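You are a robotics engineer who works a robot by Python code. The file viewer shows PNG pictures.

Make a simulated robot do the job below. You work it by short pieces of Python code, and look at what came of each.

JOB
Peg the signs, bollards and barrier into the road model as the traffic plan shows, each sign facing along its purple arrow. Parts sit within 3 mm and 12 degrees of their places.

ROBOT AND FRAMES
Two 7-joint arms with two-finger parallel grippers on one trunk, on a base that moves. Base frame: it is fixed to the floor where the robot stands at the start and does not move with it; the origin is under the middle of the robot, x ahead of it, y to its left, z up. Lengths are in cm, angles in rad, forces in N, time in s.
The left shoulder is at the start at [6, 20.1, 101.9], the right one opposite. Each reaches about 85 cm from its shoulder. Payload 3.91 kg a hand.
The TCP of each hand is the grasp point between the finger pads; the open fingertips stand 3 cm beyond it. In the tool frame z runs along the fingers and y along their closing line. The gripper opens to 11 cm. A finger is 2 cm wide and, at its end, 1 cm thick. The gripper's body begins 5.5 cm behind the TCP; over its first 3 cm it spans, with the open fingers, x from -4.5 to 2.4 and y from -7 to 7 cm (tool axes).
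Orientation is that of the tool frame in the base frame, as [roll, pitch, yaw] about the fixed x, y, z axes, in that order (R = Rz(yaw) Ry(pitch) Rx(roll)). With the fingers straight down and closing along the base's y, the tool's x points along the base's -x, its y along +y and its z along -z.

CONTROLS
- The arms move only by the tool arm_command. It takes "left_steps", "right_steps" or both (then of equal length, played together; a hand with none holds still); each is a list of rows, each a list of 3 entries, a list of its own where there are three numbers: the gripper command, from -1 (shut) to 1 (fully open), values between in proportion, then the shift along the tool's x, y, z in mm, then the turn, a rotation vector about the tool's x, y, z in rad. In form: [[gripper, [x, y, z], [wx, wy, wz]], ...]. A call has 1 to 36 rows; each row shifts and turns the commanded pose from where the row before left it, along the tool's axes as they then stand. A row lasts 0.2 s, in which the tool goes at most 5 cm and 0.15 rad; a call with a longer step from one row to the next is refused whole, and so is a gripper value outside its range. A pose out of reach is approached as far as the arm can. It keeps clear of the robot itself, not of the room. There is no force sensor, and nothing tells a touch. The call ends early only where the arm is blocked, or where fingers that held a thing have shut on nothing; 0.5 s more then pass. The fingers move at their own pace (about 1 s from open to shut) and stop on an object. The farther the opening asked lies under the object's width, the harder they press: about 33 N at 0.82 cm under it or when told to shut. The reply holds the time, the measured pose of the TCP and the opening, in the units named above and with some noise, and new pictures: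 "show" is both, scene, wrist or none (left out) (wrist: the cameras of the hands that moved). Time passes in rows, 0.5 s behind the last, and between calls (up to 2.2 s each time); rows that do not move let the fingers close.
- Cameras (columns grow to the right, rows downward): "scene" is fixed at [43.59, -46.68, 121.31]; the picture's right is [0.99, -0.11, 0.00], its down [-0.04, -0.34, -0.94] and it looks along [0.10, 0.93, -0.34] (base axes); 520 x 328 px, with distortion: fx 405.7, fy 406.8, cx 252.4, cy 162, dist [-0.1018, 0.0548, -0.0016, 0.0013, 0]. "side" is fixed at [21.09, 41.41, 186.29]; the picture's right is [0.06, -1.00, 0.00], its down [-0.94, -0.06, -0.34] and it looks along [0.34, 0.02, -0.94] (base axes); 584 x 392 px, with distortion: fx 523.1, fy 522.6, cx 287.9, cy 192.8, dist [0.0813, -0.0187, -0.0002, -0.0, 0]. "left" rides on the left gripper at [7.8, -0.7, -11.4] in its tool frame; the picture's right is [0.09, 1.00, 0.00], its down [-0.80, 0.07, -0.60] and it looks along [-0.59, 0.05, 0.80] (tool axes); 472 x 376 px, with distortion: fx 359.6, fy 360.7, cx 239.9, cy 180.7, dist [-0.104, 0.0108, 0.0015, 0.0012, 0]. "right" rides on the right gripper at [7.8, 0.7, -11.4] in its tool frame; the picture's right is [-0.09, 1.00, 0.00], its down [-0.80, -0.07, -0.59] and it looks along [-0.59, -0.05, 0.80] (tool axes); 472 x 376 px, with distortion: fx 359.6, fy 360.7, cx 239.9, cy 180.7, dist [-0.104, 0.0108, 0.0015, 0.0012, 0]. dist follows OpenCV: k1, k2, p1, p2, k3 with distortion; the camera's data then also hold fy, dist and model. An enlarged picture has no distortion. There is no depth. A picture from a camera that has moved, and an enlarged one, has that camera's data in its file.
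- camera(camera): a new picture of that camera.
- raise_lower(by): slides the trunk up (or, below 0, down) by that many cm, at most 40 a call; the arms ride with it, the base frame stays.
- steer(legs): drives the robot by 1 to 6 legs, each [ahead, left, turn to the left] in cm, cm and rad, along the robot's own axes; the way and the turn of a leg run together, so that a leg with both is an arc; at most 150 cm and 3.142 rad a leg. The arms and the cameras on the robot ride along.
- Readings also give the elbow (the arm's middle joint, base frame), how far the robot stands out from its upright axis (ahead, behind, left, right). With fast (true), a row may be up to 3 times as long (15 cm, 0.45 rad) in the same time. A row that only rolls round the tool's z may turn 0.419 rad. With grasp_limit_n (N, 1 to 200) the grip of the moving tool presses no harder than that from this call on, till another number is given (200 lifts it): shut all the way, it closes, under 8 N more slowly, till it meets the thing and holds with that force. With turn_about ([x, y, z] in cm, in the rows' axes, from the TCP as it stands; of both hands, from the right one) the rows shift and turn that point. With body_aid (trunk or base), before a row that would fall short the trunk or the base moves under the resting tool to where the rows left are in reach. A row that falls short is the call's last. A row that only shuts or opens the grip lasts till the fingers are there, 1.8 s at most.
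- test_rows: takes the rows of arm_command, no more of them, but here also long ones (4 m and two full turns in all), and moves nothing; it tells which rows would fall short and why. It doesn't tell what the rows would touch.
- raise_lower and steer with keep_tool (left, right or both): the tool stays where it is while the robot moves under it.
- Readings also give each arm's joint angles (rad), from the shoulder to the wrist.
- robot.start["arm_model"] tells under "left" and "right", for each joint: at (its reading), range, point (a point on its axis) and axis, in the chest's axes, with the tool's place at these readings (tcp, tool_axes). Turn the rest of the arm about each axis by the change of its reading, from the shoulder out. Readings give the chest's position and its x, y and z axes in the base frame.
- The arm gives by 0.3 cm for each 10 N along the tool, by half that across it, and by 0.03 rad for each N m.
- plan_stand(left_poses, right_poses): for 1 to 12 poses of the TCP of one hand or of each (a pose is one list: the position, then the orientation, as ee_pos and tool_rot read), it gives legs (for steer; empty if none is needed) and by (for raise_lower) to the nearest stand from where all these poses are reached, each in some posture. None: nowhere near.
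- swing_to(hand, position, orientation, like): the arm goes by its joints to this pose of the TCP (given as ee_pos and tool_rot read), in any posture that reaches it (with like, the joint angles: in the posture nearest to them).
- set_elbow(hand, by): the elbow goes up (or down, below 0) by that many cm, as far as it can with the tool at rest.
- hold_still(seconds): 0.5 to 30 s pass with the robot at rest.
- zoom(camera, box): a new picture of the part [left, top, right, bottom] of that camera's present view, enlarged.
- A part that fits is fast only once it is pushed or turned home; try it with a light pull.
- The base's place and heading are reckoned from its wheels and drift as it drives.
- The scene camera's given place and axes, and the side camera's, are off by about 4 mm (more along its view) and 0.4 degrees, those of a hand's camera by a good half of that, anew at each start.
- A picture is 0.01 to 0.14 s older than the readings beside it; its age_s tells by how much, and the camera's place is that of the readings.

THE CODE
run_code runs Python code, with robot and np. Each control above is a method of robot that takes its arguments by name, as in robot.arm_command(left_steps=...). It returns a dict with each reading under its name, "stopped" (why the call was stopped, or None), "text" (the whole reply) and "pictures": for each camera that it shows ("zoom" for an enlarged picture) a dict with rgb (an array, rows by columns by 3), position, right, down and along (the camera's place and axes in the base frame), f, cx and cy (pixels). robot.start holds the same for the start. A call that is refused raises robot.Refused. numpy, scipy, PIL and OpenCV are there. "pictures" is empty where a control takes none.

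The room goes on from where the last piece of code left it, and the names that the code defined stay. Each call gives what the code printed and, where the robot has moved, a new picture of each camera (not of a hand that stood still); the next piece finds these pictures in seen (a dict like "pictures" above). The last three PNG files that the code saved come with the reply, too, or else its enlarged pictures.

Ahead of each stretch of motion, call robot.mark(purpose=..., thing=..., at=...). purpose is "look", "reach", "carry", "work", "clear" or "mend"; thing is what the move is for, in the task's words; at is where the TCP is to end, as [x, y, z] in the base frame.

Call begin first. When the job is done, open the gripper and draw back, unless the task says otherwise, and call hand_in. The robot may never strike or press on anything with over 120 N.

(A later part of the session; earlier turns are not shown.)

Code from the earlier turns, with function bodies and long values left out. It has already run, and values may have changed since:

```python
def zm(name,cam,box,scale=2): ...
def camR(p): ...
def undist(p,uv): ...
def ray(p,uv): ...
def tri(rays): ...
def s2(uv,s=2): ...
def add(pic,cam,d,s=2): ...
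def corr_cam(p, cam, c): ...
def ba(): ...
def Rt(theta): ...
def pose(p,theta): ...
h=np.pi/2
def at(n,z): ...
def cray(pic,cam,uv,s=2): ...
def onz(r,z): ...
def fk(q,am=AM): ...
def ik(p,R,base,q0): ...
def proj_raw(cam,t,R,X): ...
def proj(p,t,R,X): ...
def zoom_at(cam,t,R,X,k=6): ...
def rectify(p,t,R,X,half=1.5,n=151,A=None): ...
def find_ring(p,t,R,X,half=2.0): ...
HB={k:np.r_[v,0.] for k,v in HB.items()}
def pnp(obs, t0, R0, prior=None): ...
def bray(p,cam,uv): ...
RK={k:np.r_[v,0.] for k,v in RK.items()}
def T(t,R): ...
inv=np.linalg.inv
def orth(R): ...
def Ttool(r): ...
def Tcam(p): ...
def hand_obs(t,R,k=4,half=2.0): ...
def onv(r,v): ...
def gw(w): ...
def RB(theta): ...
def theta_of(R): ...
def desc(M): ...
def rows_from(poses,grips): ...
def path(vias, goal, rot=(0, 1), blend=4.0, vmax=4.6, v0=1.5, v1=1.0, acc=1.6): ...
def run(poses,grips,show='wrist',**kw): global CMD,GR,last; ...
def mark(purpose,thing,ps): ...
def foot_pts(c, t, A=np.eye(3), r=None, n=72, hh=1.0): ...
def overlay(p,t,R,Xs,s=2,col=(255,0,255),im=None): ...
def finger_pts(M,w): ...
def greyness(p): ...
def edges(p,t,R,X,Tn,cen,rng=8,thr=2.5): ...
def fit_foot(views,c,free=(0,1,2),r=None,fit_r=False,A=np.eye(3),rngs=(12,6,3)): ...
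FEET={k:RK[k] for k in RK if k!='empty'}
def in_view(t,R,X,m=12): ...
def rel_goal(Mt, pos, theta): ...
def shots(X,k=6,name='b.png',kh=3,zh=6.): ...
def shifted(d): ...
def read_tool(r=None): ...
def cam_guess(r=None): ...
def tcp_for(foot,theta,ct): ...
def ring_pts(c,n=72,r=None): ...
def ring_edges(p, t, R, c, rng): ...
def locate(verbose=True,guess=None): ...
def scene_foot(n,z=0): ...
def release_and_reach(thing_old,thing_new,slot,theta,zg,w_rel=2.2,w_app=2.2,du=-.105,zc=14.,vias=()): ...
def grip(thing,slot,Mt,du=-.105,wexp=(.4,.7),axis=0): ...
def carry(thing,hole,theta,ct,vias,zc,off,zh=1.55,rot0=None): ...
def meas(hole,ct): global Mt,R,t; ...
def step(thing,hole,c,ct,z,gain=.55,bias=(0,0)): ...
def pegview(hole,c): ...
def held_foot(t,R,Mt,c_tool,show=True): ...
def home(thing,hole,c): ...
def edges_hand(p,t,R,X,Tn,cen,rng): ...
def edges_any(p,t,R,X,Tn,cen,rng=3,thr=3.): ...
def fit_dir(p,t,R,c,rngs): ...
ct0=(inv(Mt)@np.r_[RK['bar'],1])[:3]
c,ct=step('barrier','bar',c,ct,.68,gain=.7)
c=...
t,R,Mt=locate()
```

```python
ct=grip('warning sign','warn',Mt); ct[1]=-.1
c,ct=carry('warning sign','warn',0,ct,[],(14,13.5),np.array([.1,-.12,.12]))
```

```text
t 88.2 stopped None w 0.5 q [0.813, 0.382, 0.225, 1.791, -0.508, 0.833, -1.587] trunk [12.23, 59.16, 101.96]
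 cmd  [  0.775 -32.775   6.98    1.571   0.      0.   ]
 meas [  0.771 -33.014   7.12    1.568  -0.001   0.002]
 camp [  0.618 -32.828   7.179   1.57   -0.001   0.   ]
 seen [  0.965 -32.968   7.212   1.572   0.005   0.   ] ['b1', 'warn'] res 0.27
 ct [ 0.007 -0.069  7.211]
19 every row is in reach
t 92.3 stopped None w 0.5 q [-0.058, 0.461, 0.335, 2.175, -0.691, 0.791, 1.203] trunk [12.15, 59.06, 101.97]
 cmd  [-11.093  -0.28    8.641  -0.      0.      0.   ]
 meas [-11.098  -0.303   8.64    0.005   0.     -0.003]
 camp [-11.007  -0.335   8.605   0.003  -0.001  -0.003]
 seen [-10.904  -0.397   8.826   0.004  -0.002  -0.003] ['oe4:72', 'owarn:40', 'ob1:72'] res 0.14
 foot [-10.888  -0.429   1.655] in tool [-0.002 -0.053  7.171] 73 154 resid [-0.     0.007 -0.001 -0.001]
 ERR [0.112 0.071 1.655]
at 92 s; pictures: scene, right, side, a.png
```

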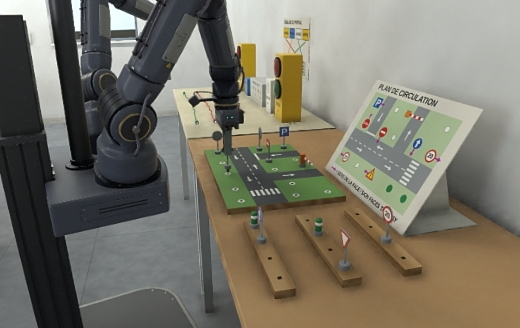

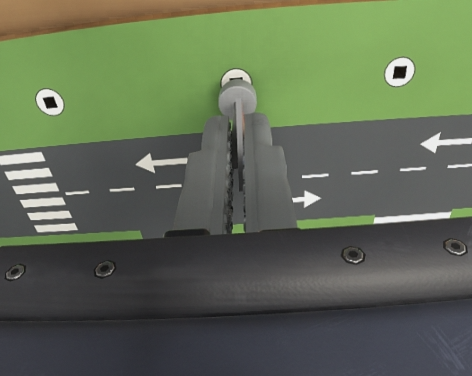

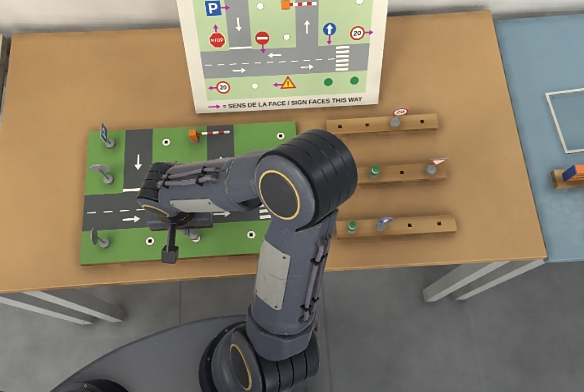

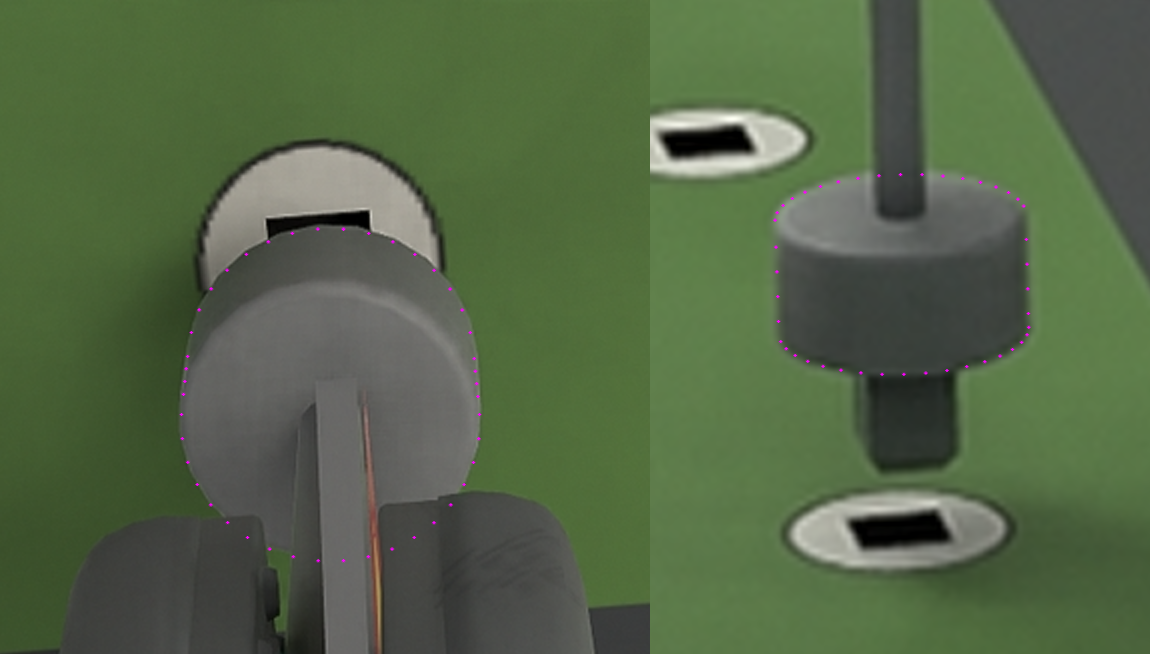

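```python
c,ct=step('warning sign','warn',c,ct,.7,gain=.9,bias=(-.02,0))
if c[2]<.88: c=home('warning sign','warn',c)
```

```text
t 93.2 stopped None w 0.5 q [-0.07, 0.482, 0.316, 2.189, -0.721, 0.761, 1.232] trunk [12.16, 59.06, 101.96]
 cmd  [-11.214  -0.344   7.686  -0.      0.      0.   ]
 meas [-11.204  -0.27    7.81    0.003  -0.004   0.001]
 camp [-11.071  -0.408   7.907   0.004  -0.005  -0.001]
 seen [-11.052  -0.424   7.927   0.005  -0.005  -0.001] ['oe4:72', 'owarn:26', 'ob1:72'] res 0.14
 foot [-11.017  -0.481   0.761] in tool [ 0.002 -0.064  7.166] 69 153 resid [ 0.    -0.002  0.     0.   ]
 ERR [-0.017  0.019  0.761]
t 93.7 stopped None w 0.5 q [-0.075, 0.501, 0.302, 2.192, -0.742, 0.738, 1.248] trunk [12.16, 59.06, 101.98]
 cmd  [-11.206  -0.353   6.726  -0.      0.      0.   ]
 meas [-11.112  -0.341   7.08    0.003  -0.004   0.001]
 camp [-11.191  -0.331   6.985   0.006  -0.006  -0.001]
 scene foot warn [-0.015  0.     0.046] [85] 0.29
at 94 s; pictures: scene, right, side, a.png
```

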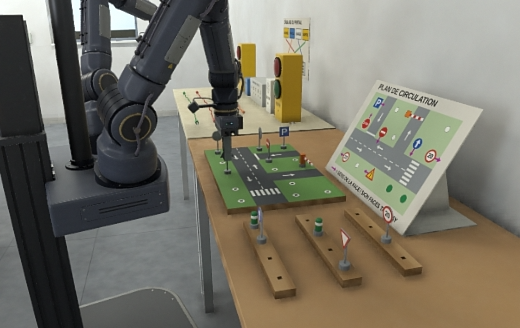

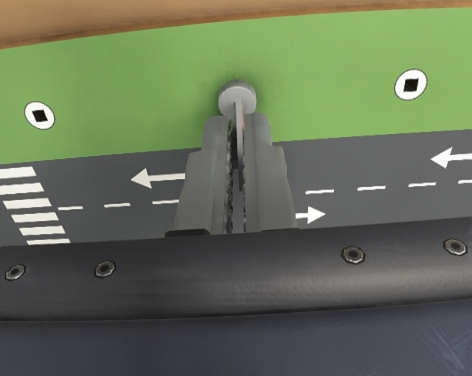

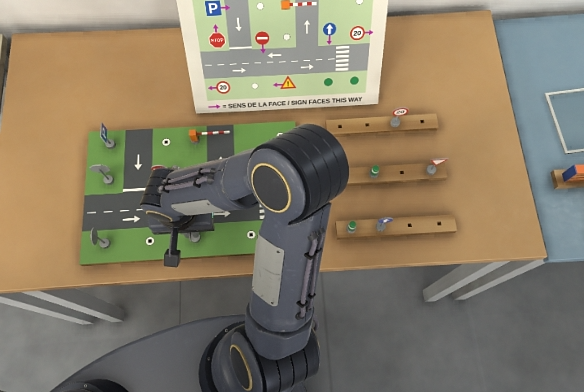

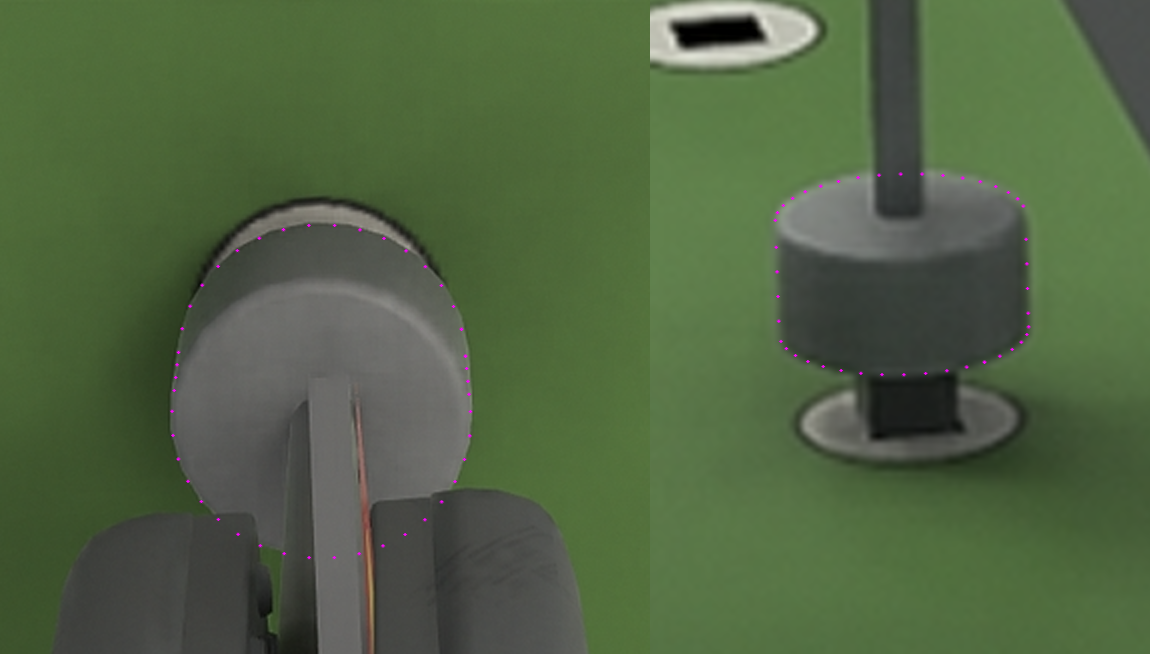

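```python
OFFC=np.array([.1,-.17,.05])
r=release_and_reach('warning sign','blue arrow sign','arrow',-h,7.0)
FEET['m_warn']=HB['warn']; scene_foot('warn'); scene_foot('bar')
t,R,Mt=locate()
shots(RK['arrow']+[0,0,3.5])
```

```text
t 94.5 stopped None w 2.19 q [-0.077, 0.506, 0.297, 2.196, -0.75, 0.733, 1.257] trunk [12.15, 59.06, 101.95]
 cmd  [-11.206  -0.353   6.726  -0.      0.      0.   ]
 meas [-11.236  -0.447   6.95    0.003  -0.004   0.003]
19 every row is in reach
t 98.6 stopped None w 2.19 q [0.665, 0.178, -0.335, 2.035, -0.22, 0.658, 1.021] trunk [12.09, 59.18, 101.95]
 cmd  [-11.205 -39.005   6.95   -1.571   0.      0.   ]
 meas [-11.348 -39.227   7.03   -1.574   0.006  -0.   ]
 camp [-11.308 -39.175   6.903  -1.572   0.003   0.   ]
 scene foot warn [0.013 0.    0.009] [56] 0.02
 scene foot bar [0.026 0.    0.014] [64] 0.01
 seen [-11.185 -39.236   7.168  -1.573   0.004  -0.   ] ['arrow'] res 0.08
at 99 s; pictures: scene, right, side, b.png, a.png
```

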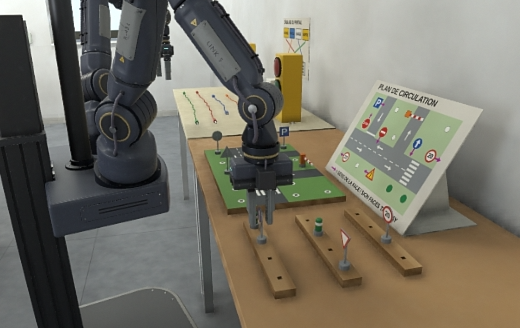

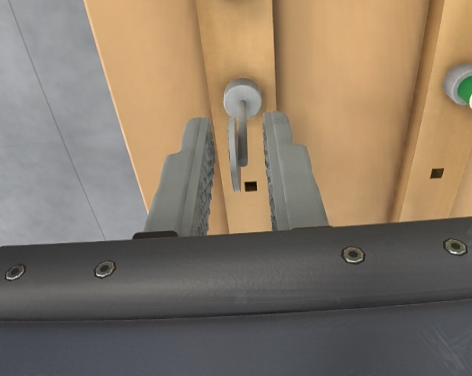

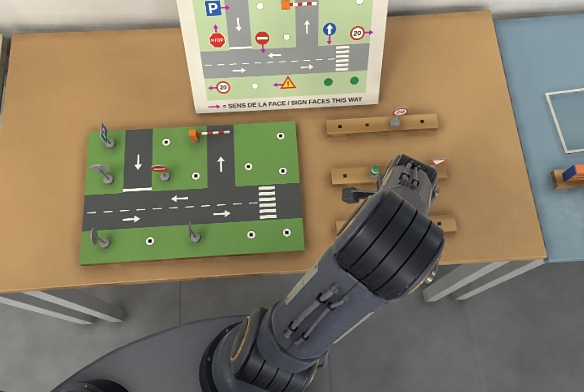

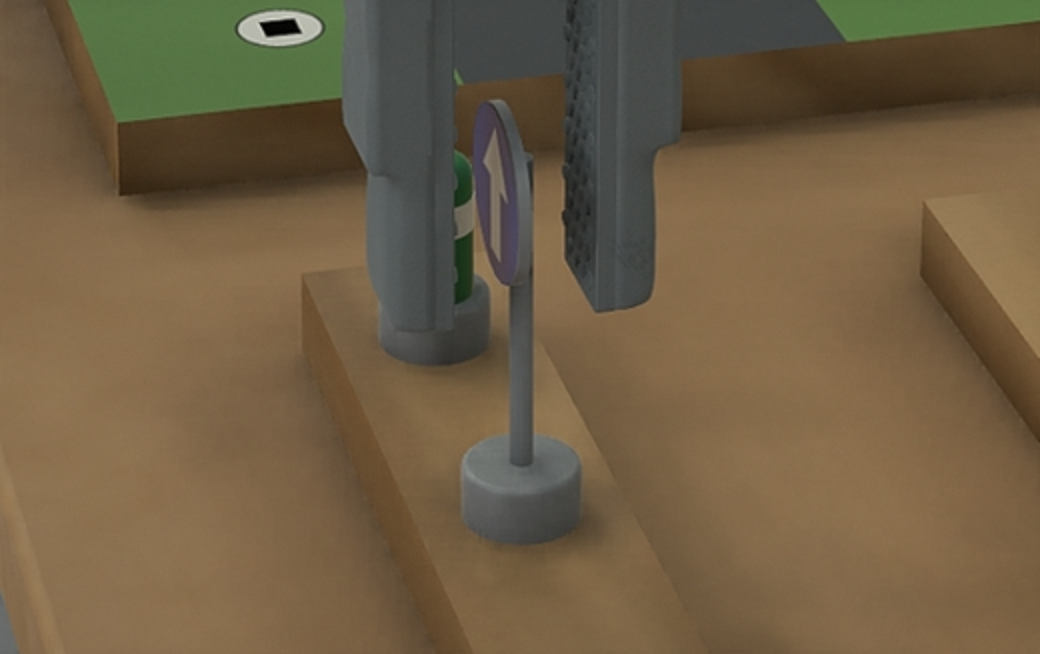

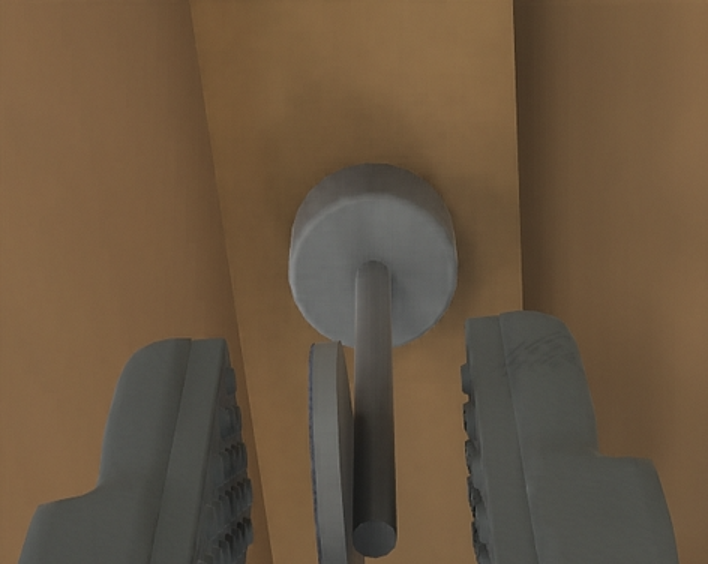

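```python
ct=grip('blue arrow sign','arrow',Mt); ct[1]=.085
c,ct=carry('blue arrow sign','arrow',-h,ct,[],(14.8,13.5),np.array([.15,-.15,.1]))
```

```text
t 101.0 stopped None w 0.48 q [0.663, 0.178, -0.335, 2.037, -0.222, 0.651, 1.025] trunk [12.07, 59.19, 101.95]
 cmd  [-11.149 -39.005   6.95   -1.571   0.      0.   ]
 meas [-11.22  -39.172   7.1    -1.573   0.001   0.002]
 camp [-11.28  -39.224   7.049  -1.572  -0.      0.006]
 seen [-11.063 -39.229   7.115  -1.572  -0.002   0.004] ['arrow'] res 0.18
 ct [0.082 0.049 7.114]
14 every row is in reach
t 104.3 stopped None w 0.48 q [0.122, 0.513, 0.024, 1.775, -0.482, 0.876, 2.066] trunk [12.07, 59.13, 101.96]
 cmd  [  4.265 -11.932   8.564  -1.571   0.      0.   ]
 meas [  4.213 -11.996   8.74   -1.573   0.001   0.002]
 camp [  4.222 -11.811   8.656  -1.573   0.      0.006]
 seen [  4.493 -11.927   8.752  -1.572   0.      0.005] ['oe2:72', 'oarrow:34', 'ot20r:13', 'ob2:72'] res 0.14
 foot [  4.534 -11.895   1.624] in tool [0.068 0.044 7.127] 76 148 resid [ 0.008 -0.015  0.011  0.002]
 ERR [0.034 0.105 1.624]
at 104 s; pictures: scene, right, side, a.png
```

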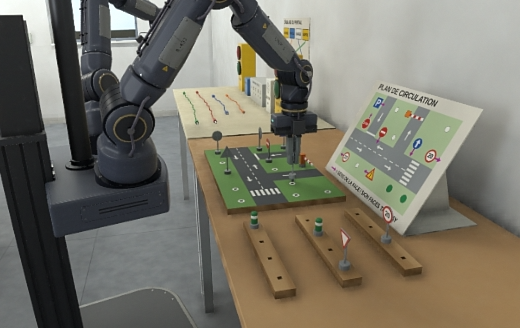

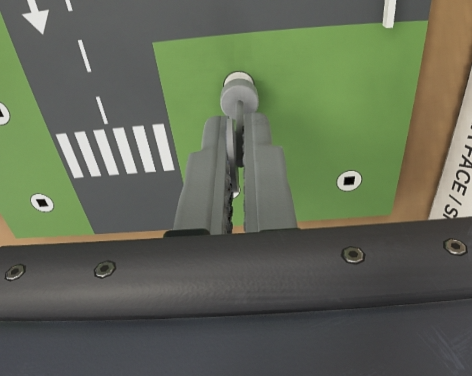

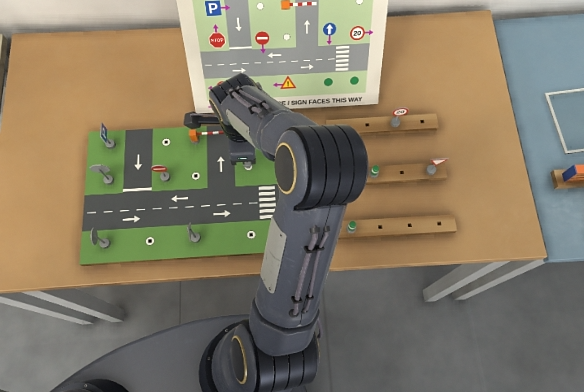

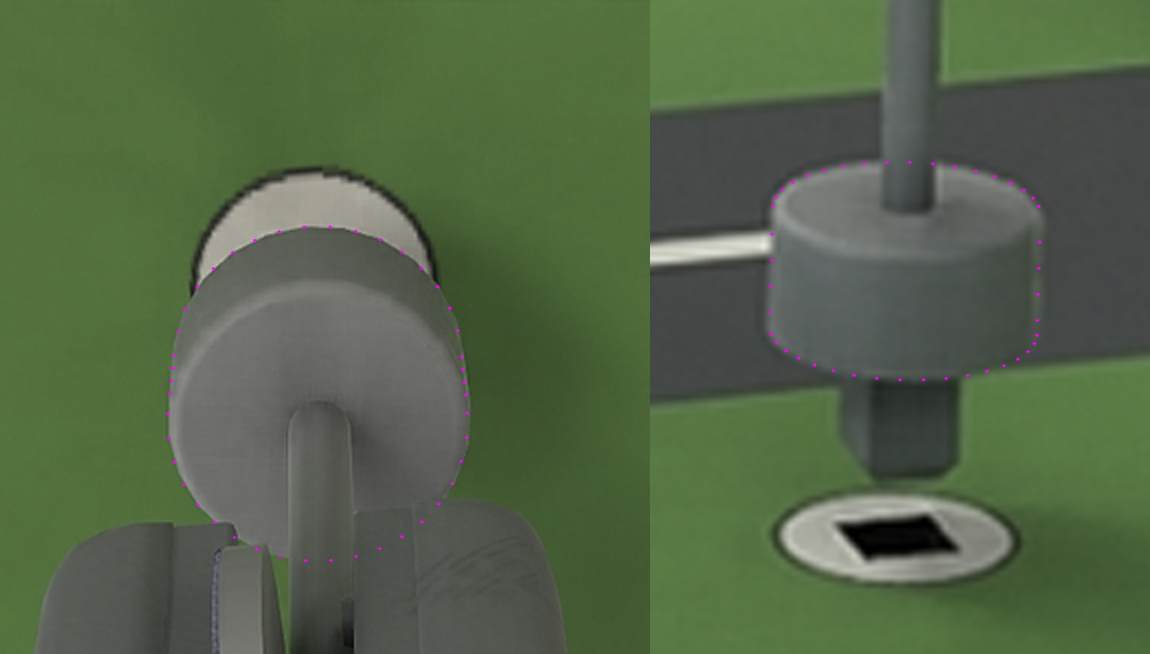

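```python
c,ct=step('blue arrow sign','arrow',c,ct,.7,gain=.85)
if c[2]<.88: c=home('blue arrow sign','arrow',c)
```

```text
t 104.9 stopped None w 0.48 q [0.127, 0.525, 0.017, 1.789, -0.489, 0.841, 2.07] trunk [12.07, 59.14, 101.96]
 cmd  [  4.236 -12.021   7.64   -1.571   0.      0.   ]
 meas [  4.231 -12.099   7.86   -1.575  -0.007   0.003]
 camp [  4.259 -12.011   7.783  -1.571  -0.004   0.003]
 seen [  4.415 -12.046   7.984  -1.572  -0.002   0.003] ['oe2:72', 'oarrow:31', 'ot20r:19', 'ob2:72'] res 0.19
 foot [  4.489 -12.003   0.863] in tool [0.065 0.057 7.121] 80 153 resid [ 0.004 -0.009  0.006  0.001]
 ERR [-0.011 -0.003  0.863]
t 105.8 stopped None w 0.48 q [0.129, 0.541, 0.01, 1.792, -0.492, 0.82, 2.072] trunk [11.98, 59.09, 101.96]
 cmd  [  4.241 -12.02    6.577  -1.571   0.      0.   ]
 meas [  4.161 -12.171   7.03   -1.575  -0.007   0.001]
 camp [  4.151 -12.109   7.137  -1.572  -0.007   0.003]
 scene foot arrow [-0.016  0.    -0.004] [70] 0.24
at 106 s; pictures: scene, right, side, a.png
```

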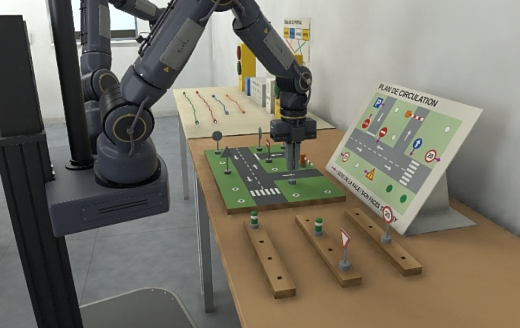

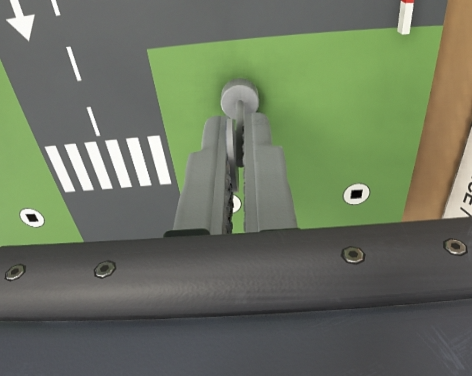

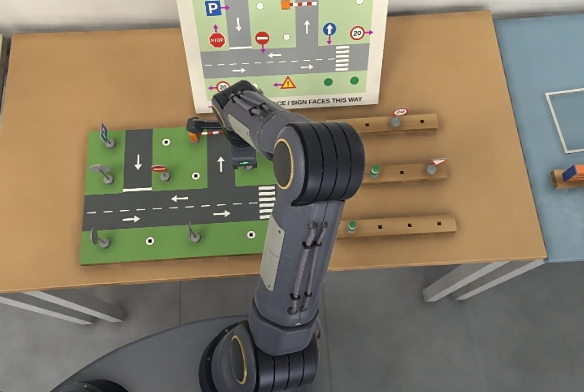

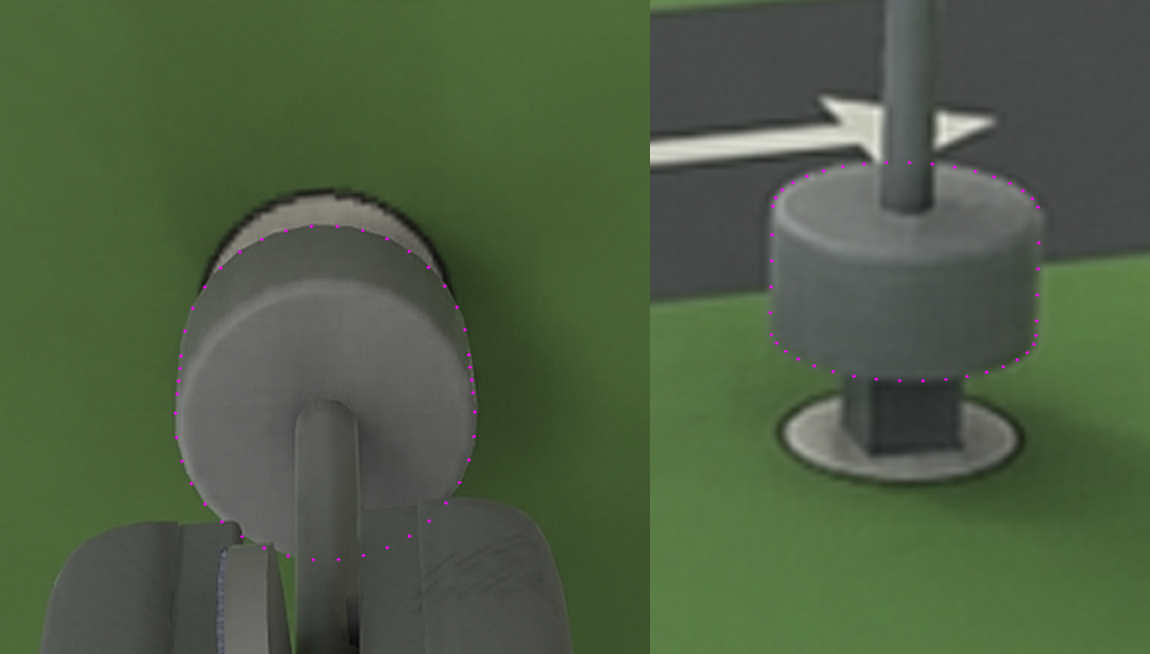

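```python
OFFC=np.array([.1,-.19,-.02])
r=release_and_reach('blue arrow sign','second 20 sign','20b',-h,7.0)
FEET['m_arrow']=HB['arrow']; scene_foot('arrow')
t,R,Mt=locate()
shots(RK['20b']+[0,0,3.5])
```

```text
t 106.8 stopped None w 2.2 q [0.134, 0.552, 0.01, 1.791, -0.49, 0.817, 2.068] trunk [12.03, 59.06, 101.93]
 cmd  [  4.241 -12.02    6.577  -1.571   0.      0.   ]
 meas [  4.104 -12.144   6.6    -1.575   0.005  -0.   ]
15 every row is in reach
t 110.8 stopped None w 2.2 q [0.747, 0.747, -0.03, 1.004, -0.251, 1.159, 1.159] trunk [12.15, 58.97, 101.79]
 cmd  [ 12.795 -45.185   7.02   -1.571   0.      0.   ]
 meas [ 12.505 -45.452   7.01   -1.573   0.005  -0.002]
 camp [ 12.575 -45.392   7.139  -1.572   0.004   0.001]
 scene foot arrow [ 0.029  0.    -0.002] [70] 0.02
 seen [ 12.848 -45.35    7.058  -1.573   0.005  -0.001] ['yield', '20b'] res 0.24
at 111 s; pictures: scene, right, side, b.png, a.png
```

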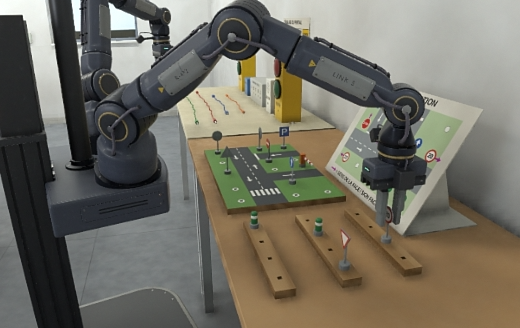

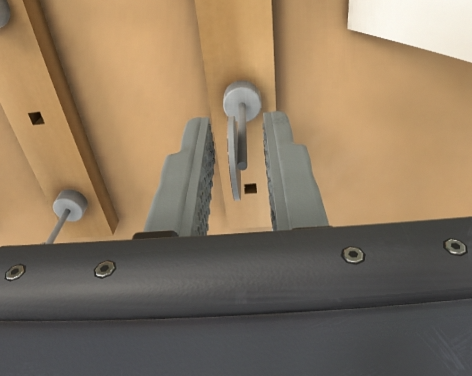

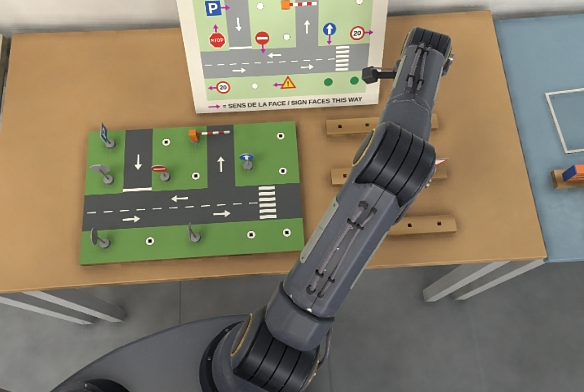

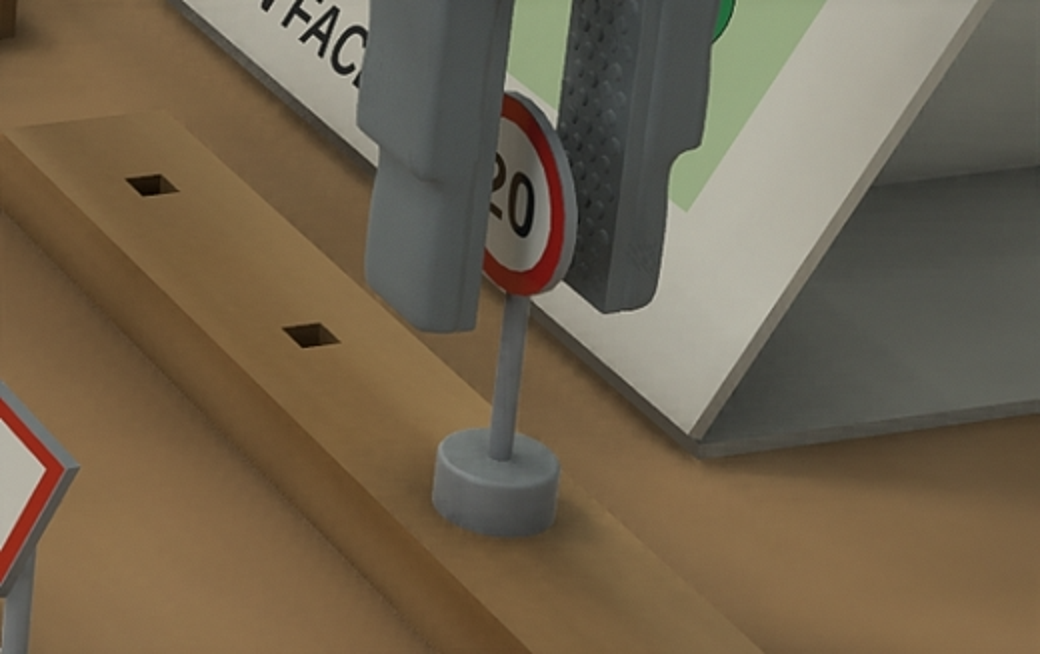

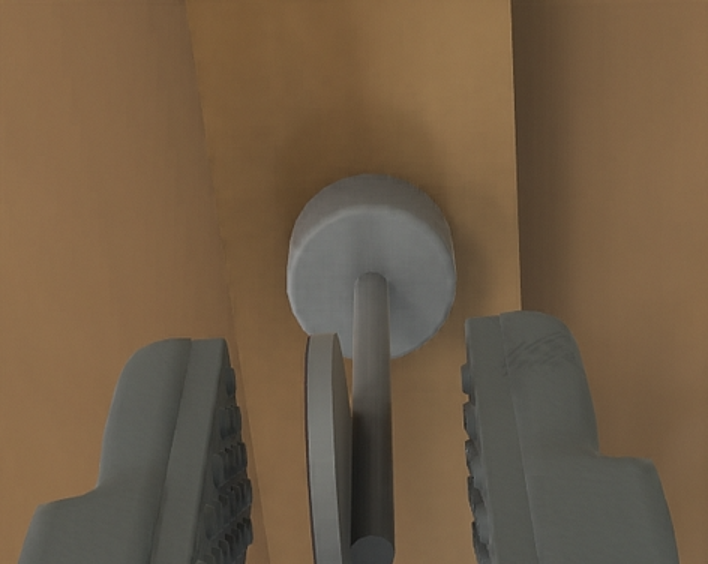

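```python
ct=grip('second 20 sign','20b',Mt); ct[1]=.07
c,ct=carry('second 20 sign','t20r',0,ct,[],(14,13.5),np.array([.15,-.13,.14]))
```

```text
t 112.6 stopped None w 0.5 q [0.744, 0.745, -0.031, 1.007, -0.251, 1.152, 1.162] trunk [12.14, 58.97, 101.79]
 cmd  [ 12.828 -45.185   7.02   -1.571   0.      0.   ]
 meas [ 12.811 -45.177   7.14   -1.576   0.001   0.003]
 camp [ 12.644 -45.354   7.206  -1.574  -0.001   0.003]
 seen [ 12.944 -45.292   7.184  -1.576   0.002   0.004] ['yield', '20b'] res 0.23
 ct [-0.051  0.067  7.184]
18 every row is in reach
t 117.4 stopped None w 0.5 q [0.506, 0.429, 0.279, 1.84, -0.6, 0.888, 0.405] trunk [12.12, 59.02, 101.82]
 cmd  [  2.799 -19.44    8.594  -0.      0.      0.   ]
 meas [  2.709 -19.479   8.57    0.002   0.003   0.001]
 camp [  2.745 -19.491   8.544   0.004   0.001   0.001]
 seen [  2.811 -19.527   8.786   0.005   0.004   0.003] ['m_arrow', 'oe2:18', 'ot20r:34'] res 0.22
 foot [  2.878 -19.486   1.538] in tool [-0.092  0.063  7.247] 82 156 resid [-0.    -0.005  0.001  0.001]
 ERR [-0.122  0.014  1.538]
at 117 s; pictures: scene, right, side, a.png
```

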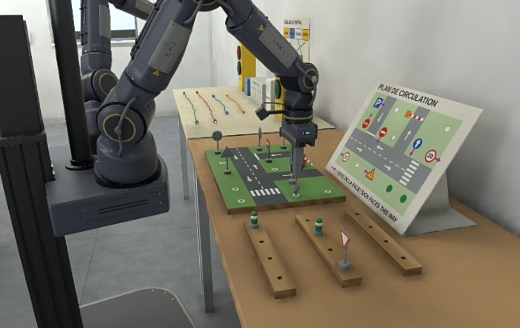

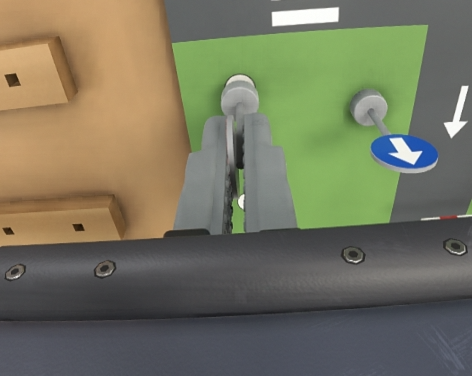

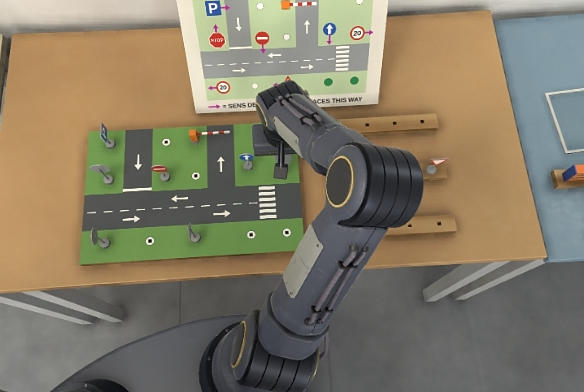

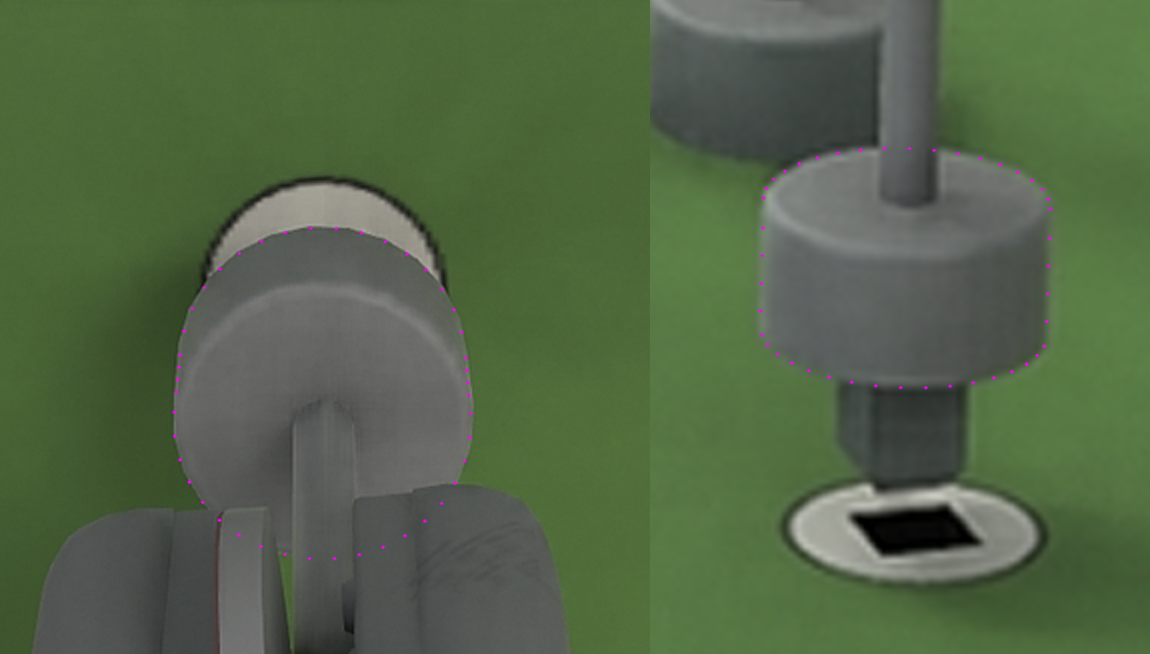

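```python
c,ct=step('second 20 sign','t20r',c,ct,.65,gain=.7)
if c[2]<.88: c=home('second 20 sign','t20r',c)
```

```text
t 118.0 stopped None w 0.5 q [0.51, 0.449, 0.271, 1.84, -0.607, 0.867, 0.405] trunk [12.09, 59.06, 101.95]
 cmd  [  2.884 -19.45    7.706  -0.      0.      0.   ]
 meas [  2.795 -19.51    7.8     0.004   0.002  -0.006]
 camp [  2.815 -19.512   7.886   0.004   0.     -0.003]
 seen [  2.958 -19.58    7.988   0.005   0.004  -0.   ] ['m_arrow', 'oe2:22', 'ot20r:30'] res 0.24
 foot [  3.023 -19.505   0.749] in tool [-0.094  0.071  7.24 ] 71 146 resid [-0.    -0.002  0.     0.   ]
 ERR [ 0.023 -0.005  0.749]
t 118.8 stopped None w 0.5 q [0.504, 0.466, 0.262, 1.841, -0.62, 0.852, 0.417] trunk [12.11, 59.11, 102.01]
 cmd  [  2.873 -19.447   6.758  -0.      0.      0.   ]
 meas [  2.803 -19.531   7.15    0.002   0.002   0.002]
 camp [  2.931 -19.592   7.011   0.003   0.001   0.003]
 scene foot t20r [-0.006  0.    -0.01 ] [85] 0.24
at 119 s; pictures: scene, right, side, a.png
```

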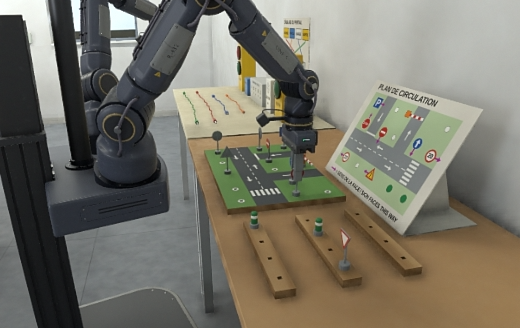

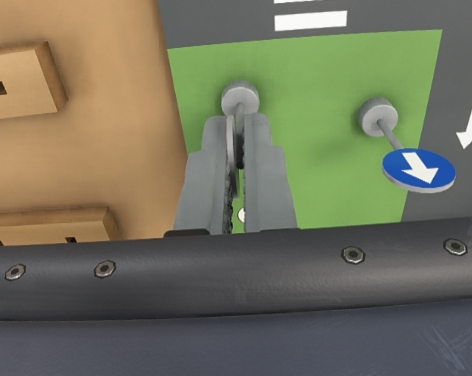

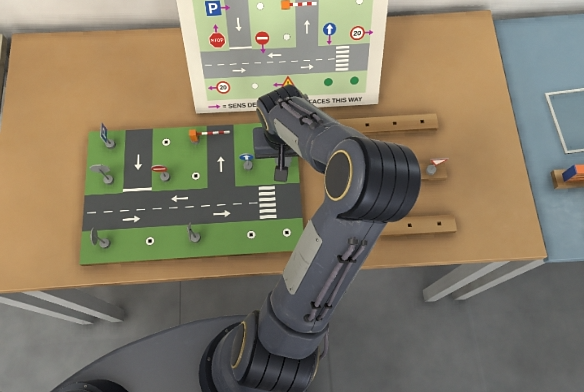

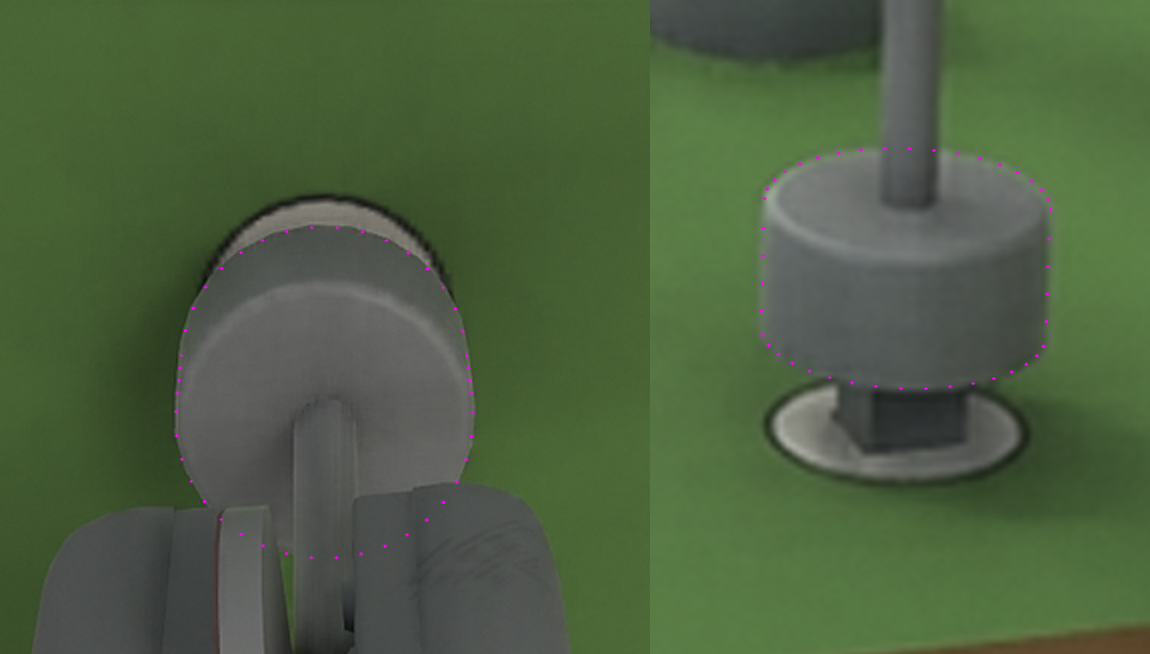

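```python
OFFC=np.array([.08,-.17,.1])
r=release_and_reach('second 20 sign','bollard','b2',0,4.6,w_app=3.0,du=0,zc=12.5)
FEET['m_t20r']=HB['t20r']
t,R,Mt=locate()
shots(RK['b2']+[0,0,2.5],zh=4)
```

```text
t 119.7 stopped None w 2.16 q [0.504, 0.473, 0.258, 1.841, -0.625, 0.846, 0.419] trunk [12.05, 59.11, 101.93]
 cmd  [  2.873 -19.447   6.758  -0.      0.      0.   ]
 meas [  2.864 -19.609   6.57    0.001   0.005   0.002]
12 every row is in reach
t 122.4 stopped None w 2.99 q [0.908, 0.469, 0.162, 1.672, -0.454, 0.808, -0.211] trunk [12.05, 59.07, 101.95]
 cmd  [  0.92  -39.005   4.5    -0.      0.      0.   ]
 meas [  0.892 -39.224   4.29    0.002   0.004  -0.001]
 camp [  0.928 -39.073   4.353   0.003   0.004   0.   ]
 seen [  1.092 -39.193   4.397   0.002   0.003  -0.001] ['b2'] res 0.05
at 122 s; pictures: scene, right, side, b.png, a.png
```

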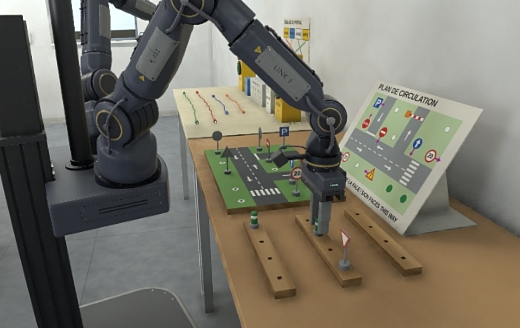

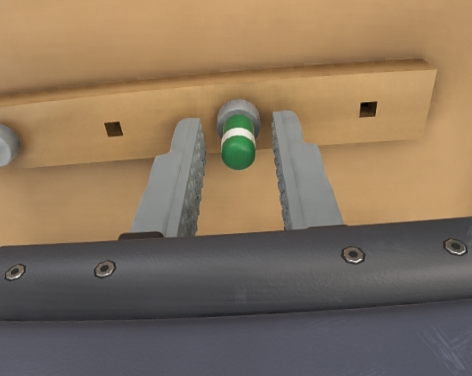

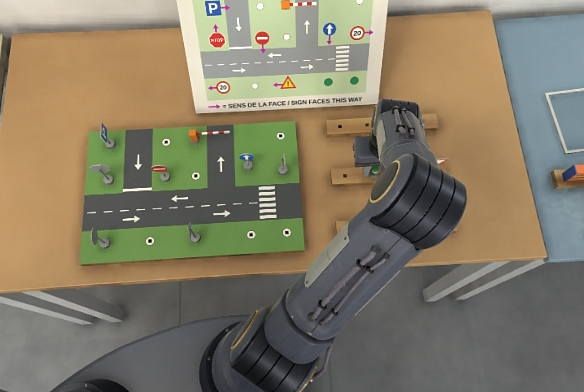

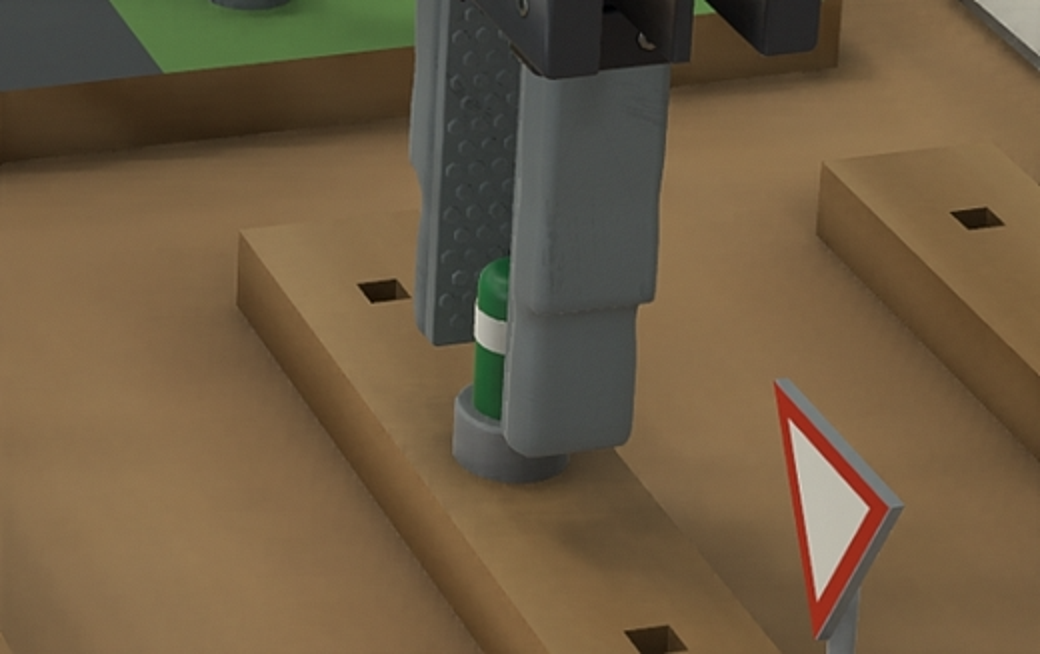

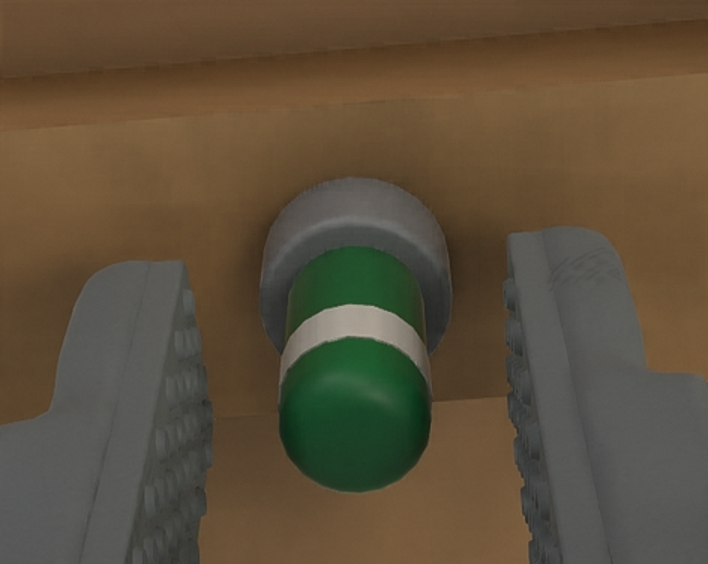

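```python
_edges_any=edges_any
def edges_any(p,t,R,X,Tn,cen,rng=3,thr=3.):
    ok,E,nv=_edges_any(p,t,R,X,Tn,cen,rng,thr)
    return ok&(X[:,2]<cen[2]-.05),E,nv
ct0=(inv(Mt)@np.r_[RK['b2'],1])[:3]
ct=grip('bollard','b2',Mt,du=0,wexp=(1.1,1.6),axis=1); print(ct0); ct=np.array([ct0[0],-.01,ct0[2]+.05])
c,ct=carry('bollard','b1',0,ct,[],(11.5,10.5),np.array([.15,-.1,.18]))
```

```text
t 123.7 stopped None w 1.26 q [0.908, 0.466, 0.161, 1.676, -0.456, 0.806, -0.209] trunk [12.05, 59.07, 101.94]
 cmd  [  0.92  -39.005   4.5    -0.      0.      0.   ]
 meas [  0.899 -39.084   4.36    0.004   0.003   0.001]
 camp [  0.96  -39.058   4.38    0.004   0.      0.003]
 seen [  1.059 -39.121   4.47    0.004   0.002   0.002] [] res 0.0
 ct [ 0.052 -0.045  4.47 ]
[0.077 0.015 4.397]
14 every row is in reach
t 126.9 stopped None w 1.26 q [0.361, 0.328, 0.347, 2.337, -0.817, 0.658, 0.944] trunk [12.02, 59.13, 101.93]
 cmd  [-11.073 -11.89    5.817  -0.      0.      0.   ]
 meas [-11.133 -12.105   5.84    0.004   0.003   0.003]
 camp [-11.166 -11.925   5.862   0.003  -0.001   0.003]
 seen [-11.028 -12.058   5.89    0.005   0.      0.003] ['ob1:38', 'ob2:72'] res 0.13
 foot [-10.969 -12.078   1.405] in tool [-0.06  -0.008  4.485] 20 79 resid [-0.     0.011 -0.002 -0.001]
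 ERR [ 0.031 -0.078  1.405]
at 127 s; pictures: scene, right, side, a.png
```

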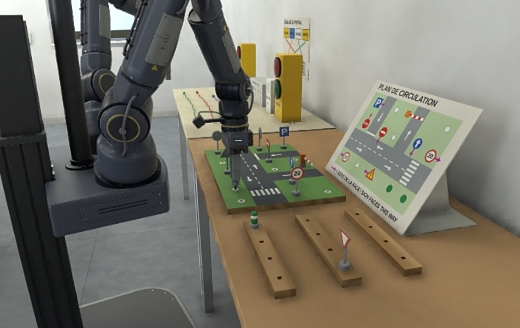

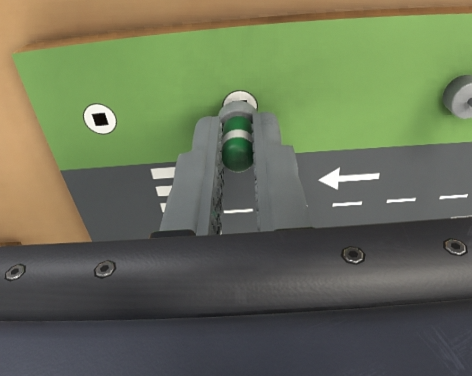

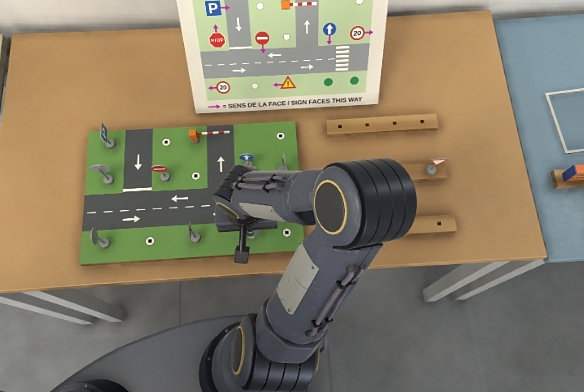

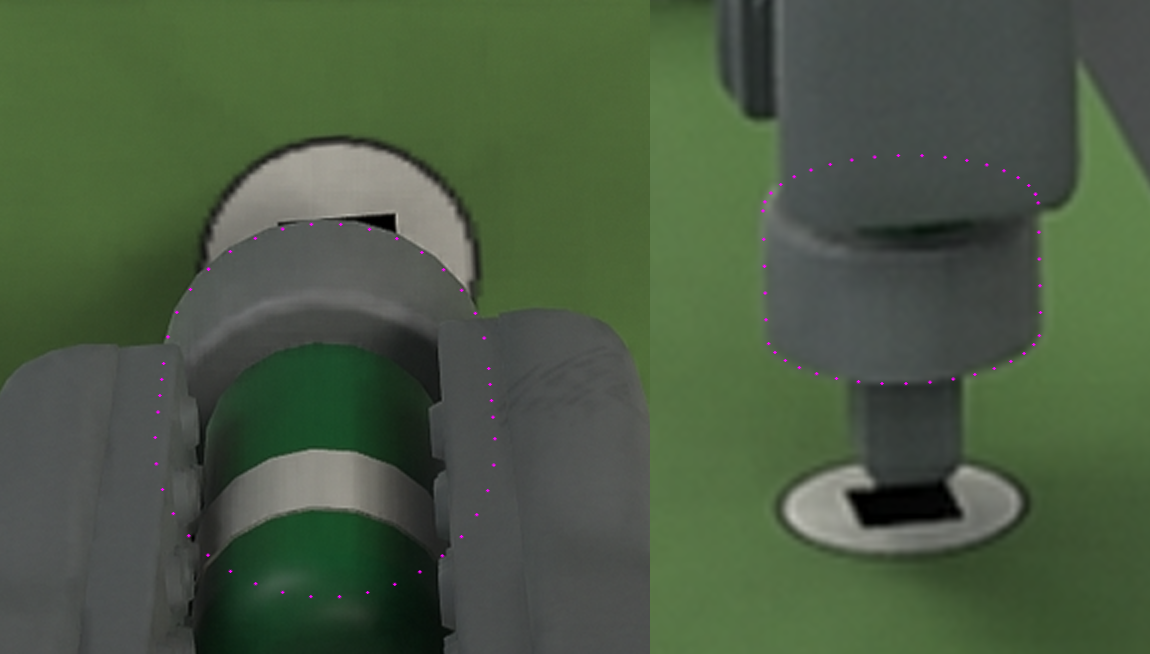

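```python
c,ct=step('bollard','b1',c,ct,.65,gain=.8)
if c[2]<.88: c=home('bollard','b1',c)
```

```text
t 127.8 stopped None w 1.26 q [0.349, 0.353, 0.328, 2.342, -0.855, 0.634, 0.979] trunk [12.03, 59.13, 101.93]
 cmd  [-11.098 -11.828   5.062  -0.      0.      0.   ]
 meas [-11.237 -11.891   5.15    0.003   0.001   0.003]
 camp [-11.136 -11.916   5.018   0.004   0.001   0.004]
 seen [-11.062 -11.985   5.131   0.004  -0.      0.003] ['ob1:30', 'ob2:72'] res 0.13
 foot [-11.017 -12.004   0.663] in tool [-0.045 -0.005  4.468] 27 72 resid [-0.     0.002 -0.    -0.   ]
 ERR [-0.017 -0.004  0.663]
t 128.5 stopped None w 1.26 q [0.342, 0.377, 0.311, 2.342, -0.887, 0.616, 1.004] trunk [12.0, 59.13, 101.94]
 cmd  [-11.09  -11.826   4.199  -0.      0.      0.   ]
 meas [-11.141 -11.922   4.38    0.004   0.003   0.003]
 camp [-11.192 -11.921   4.37    0.004   0.      0.004]
 scene foot b1 [ 0.046  0.    -0.002] [59] 0.01
at 128 s; pictures: scene, right, side, a.png
```

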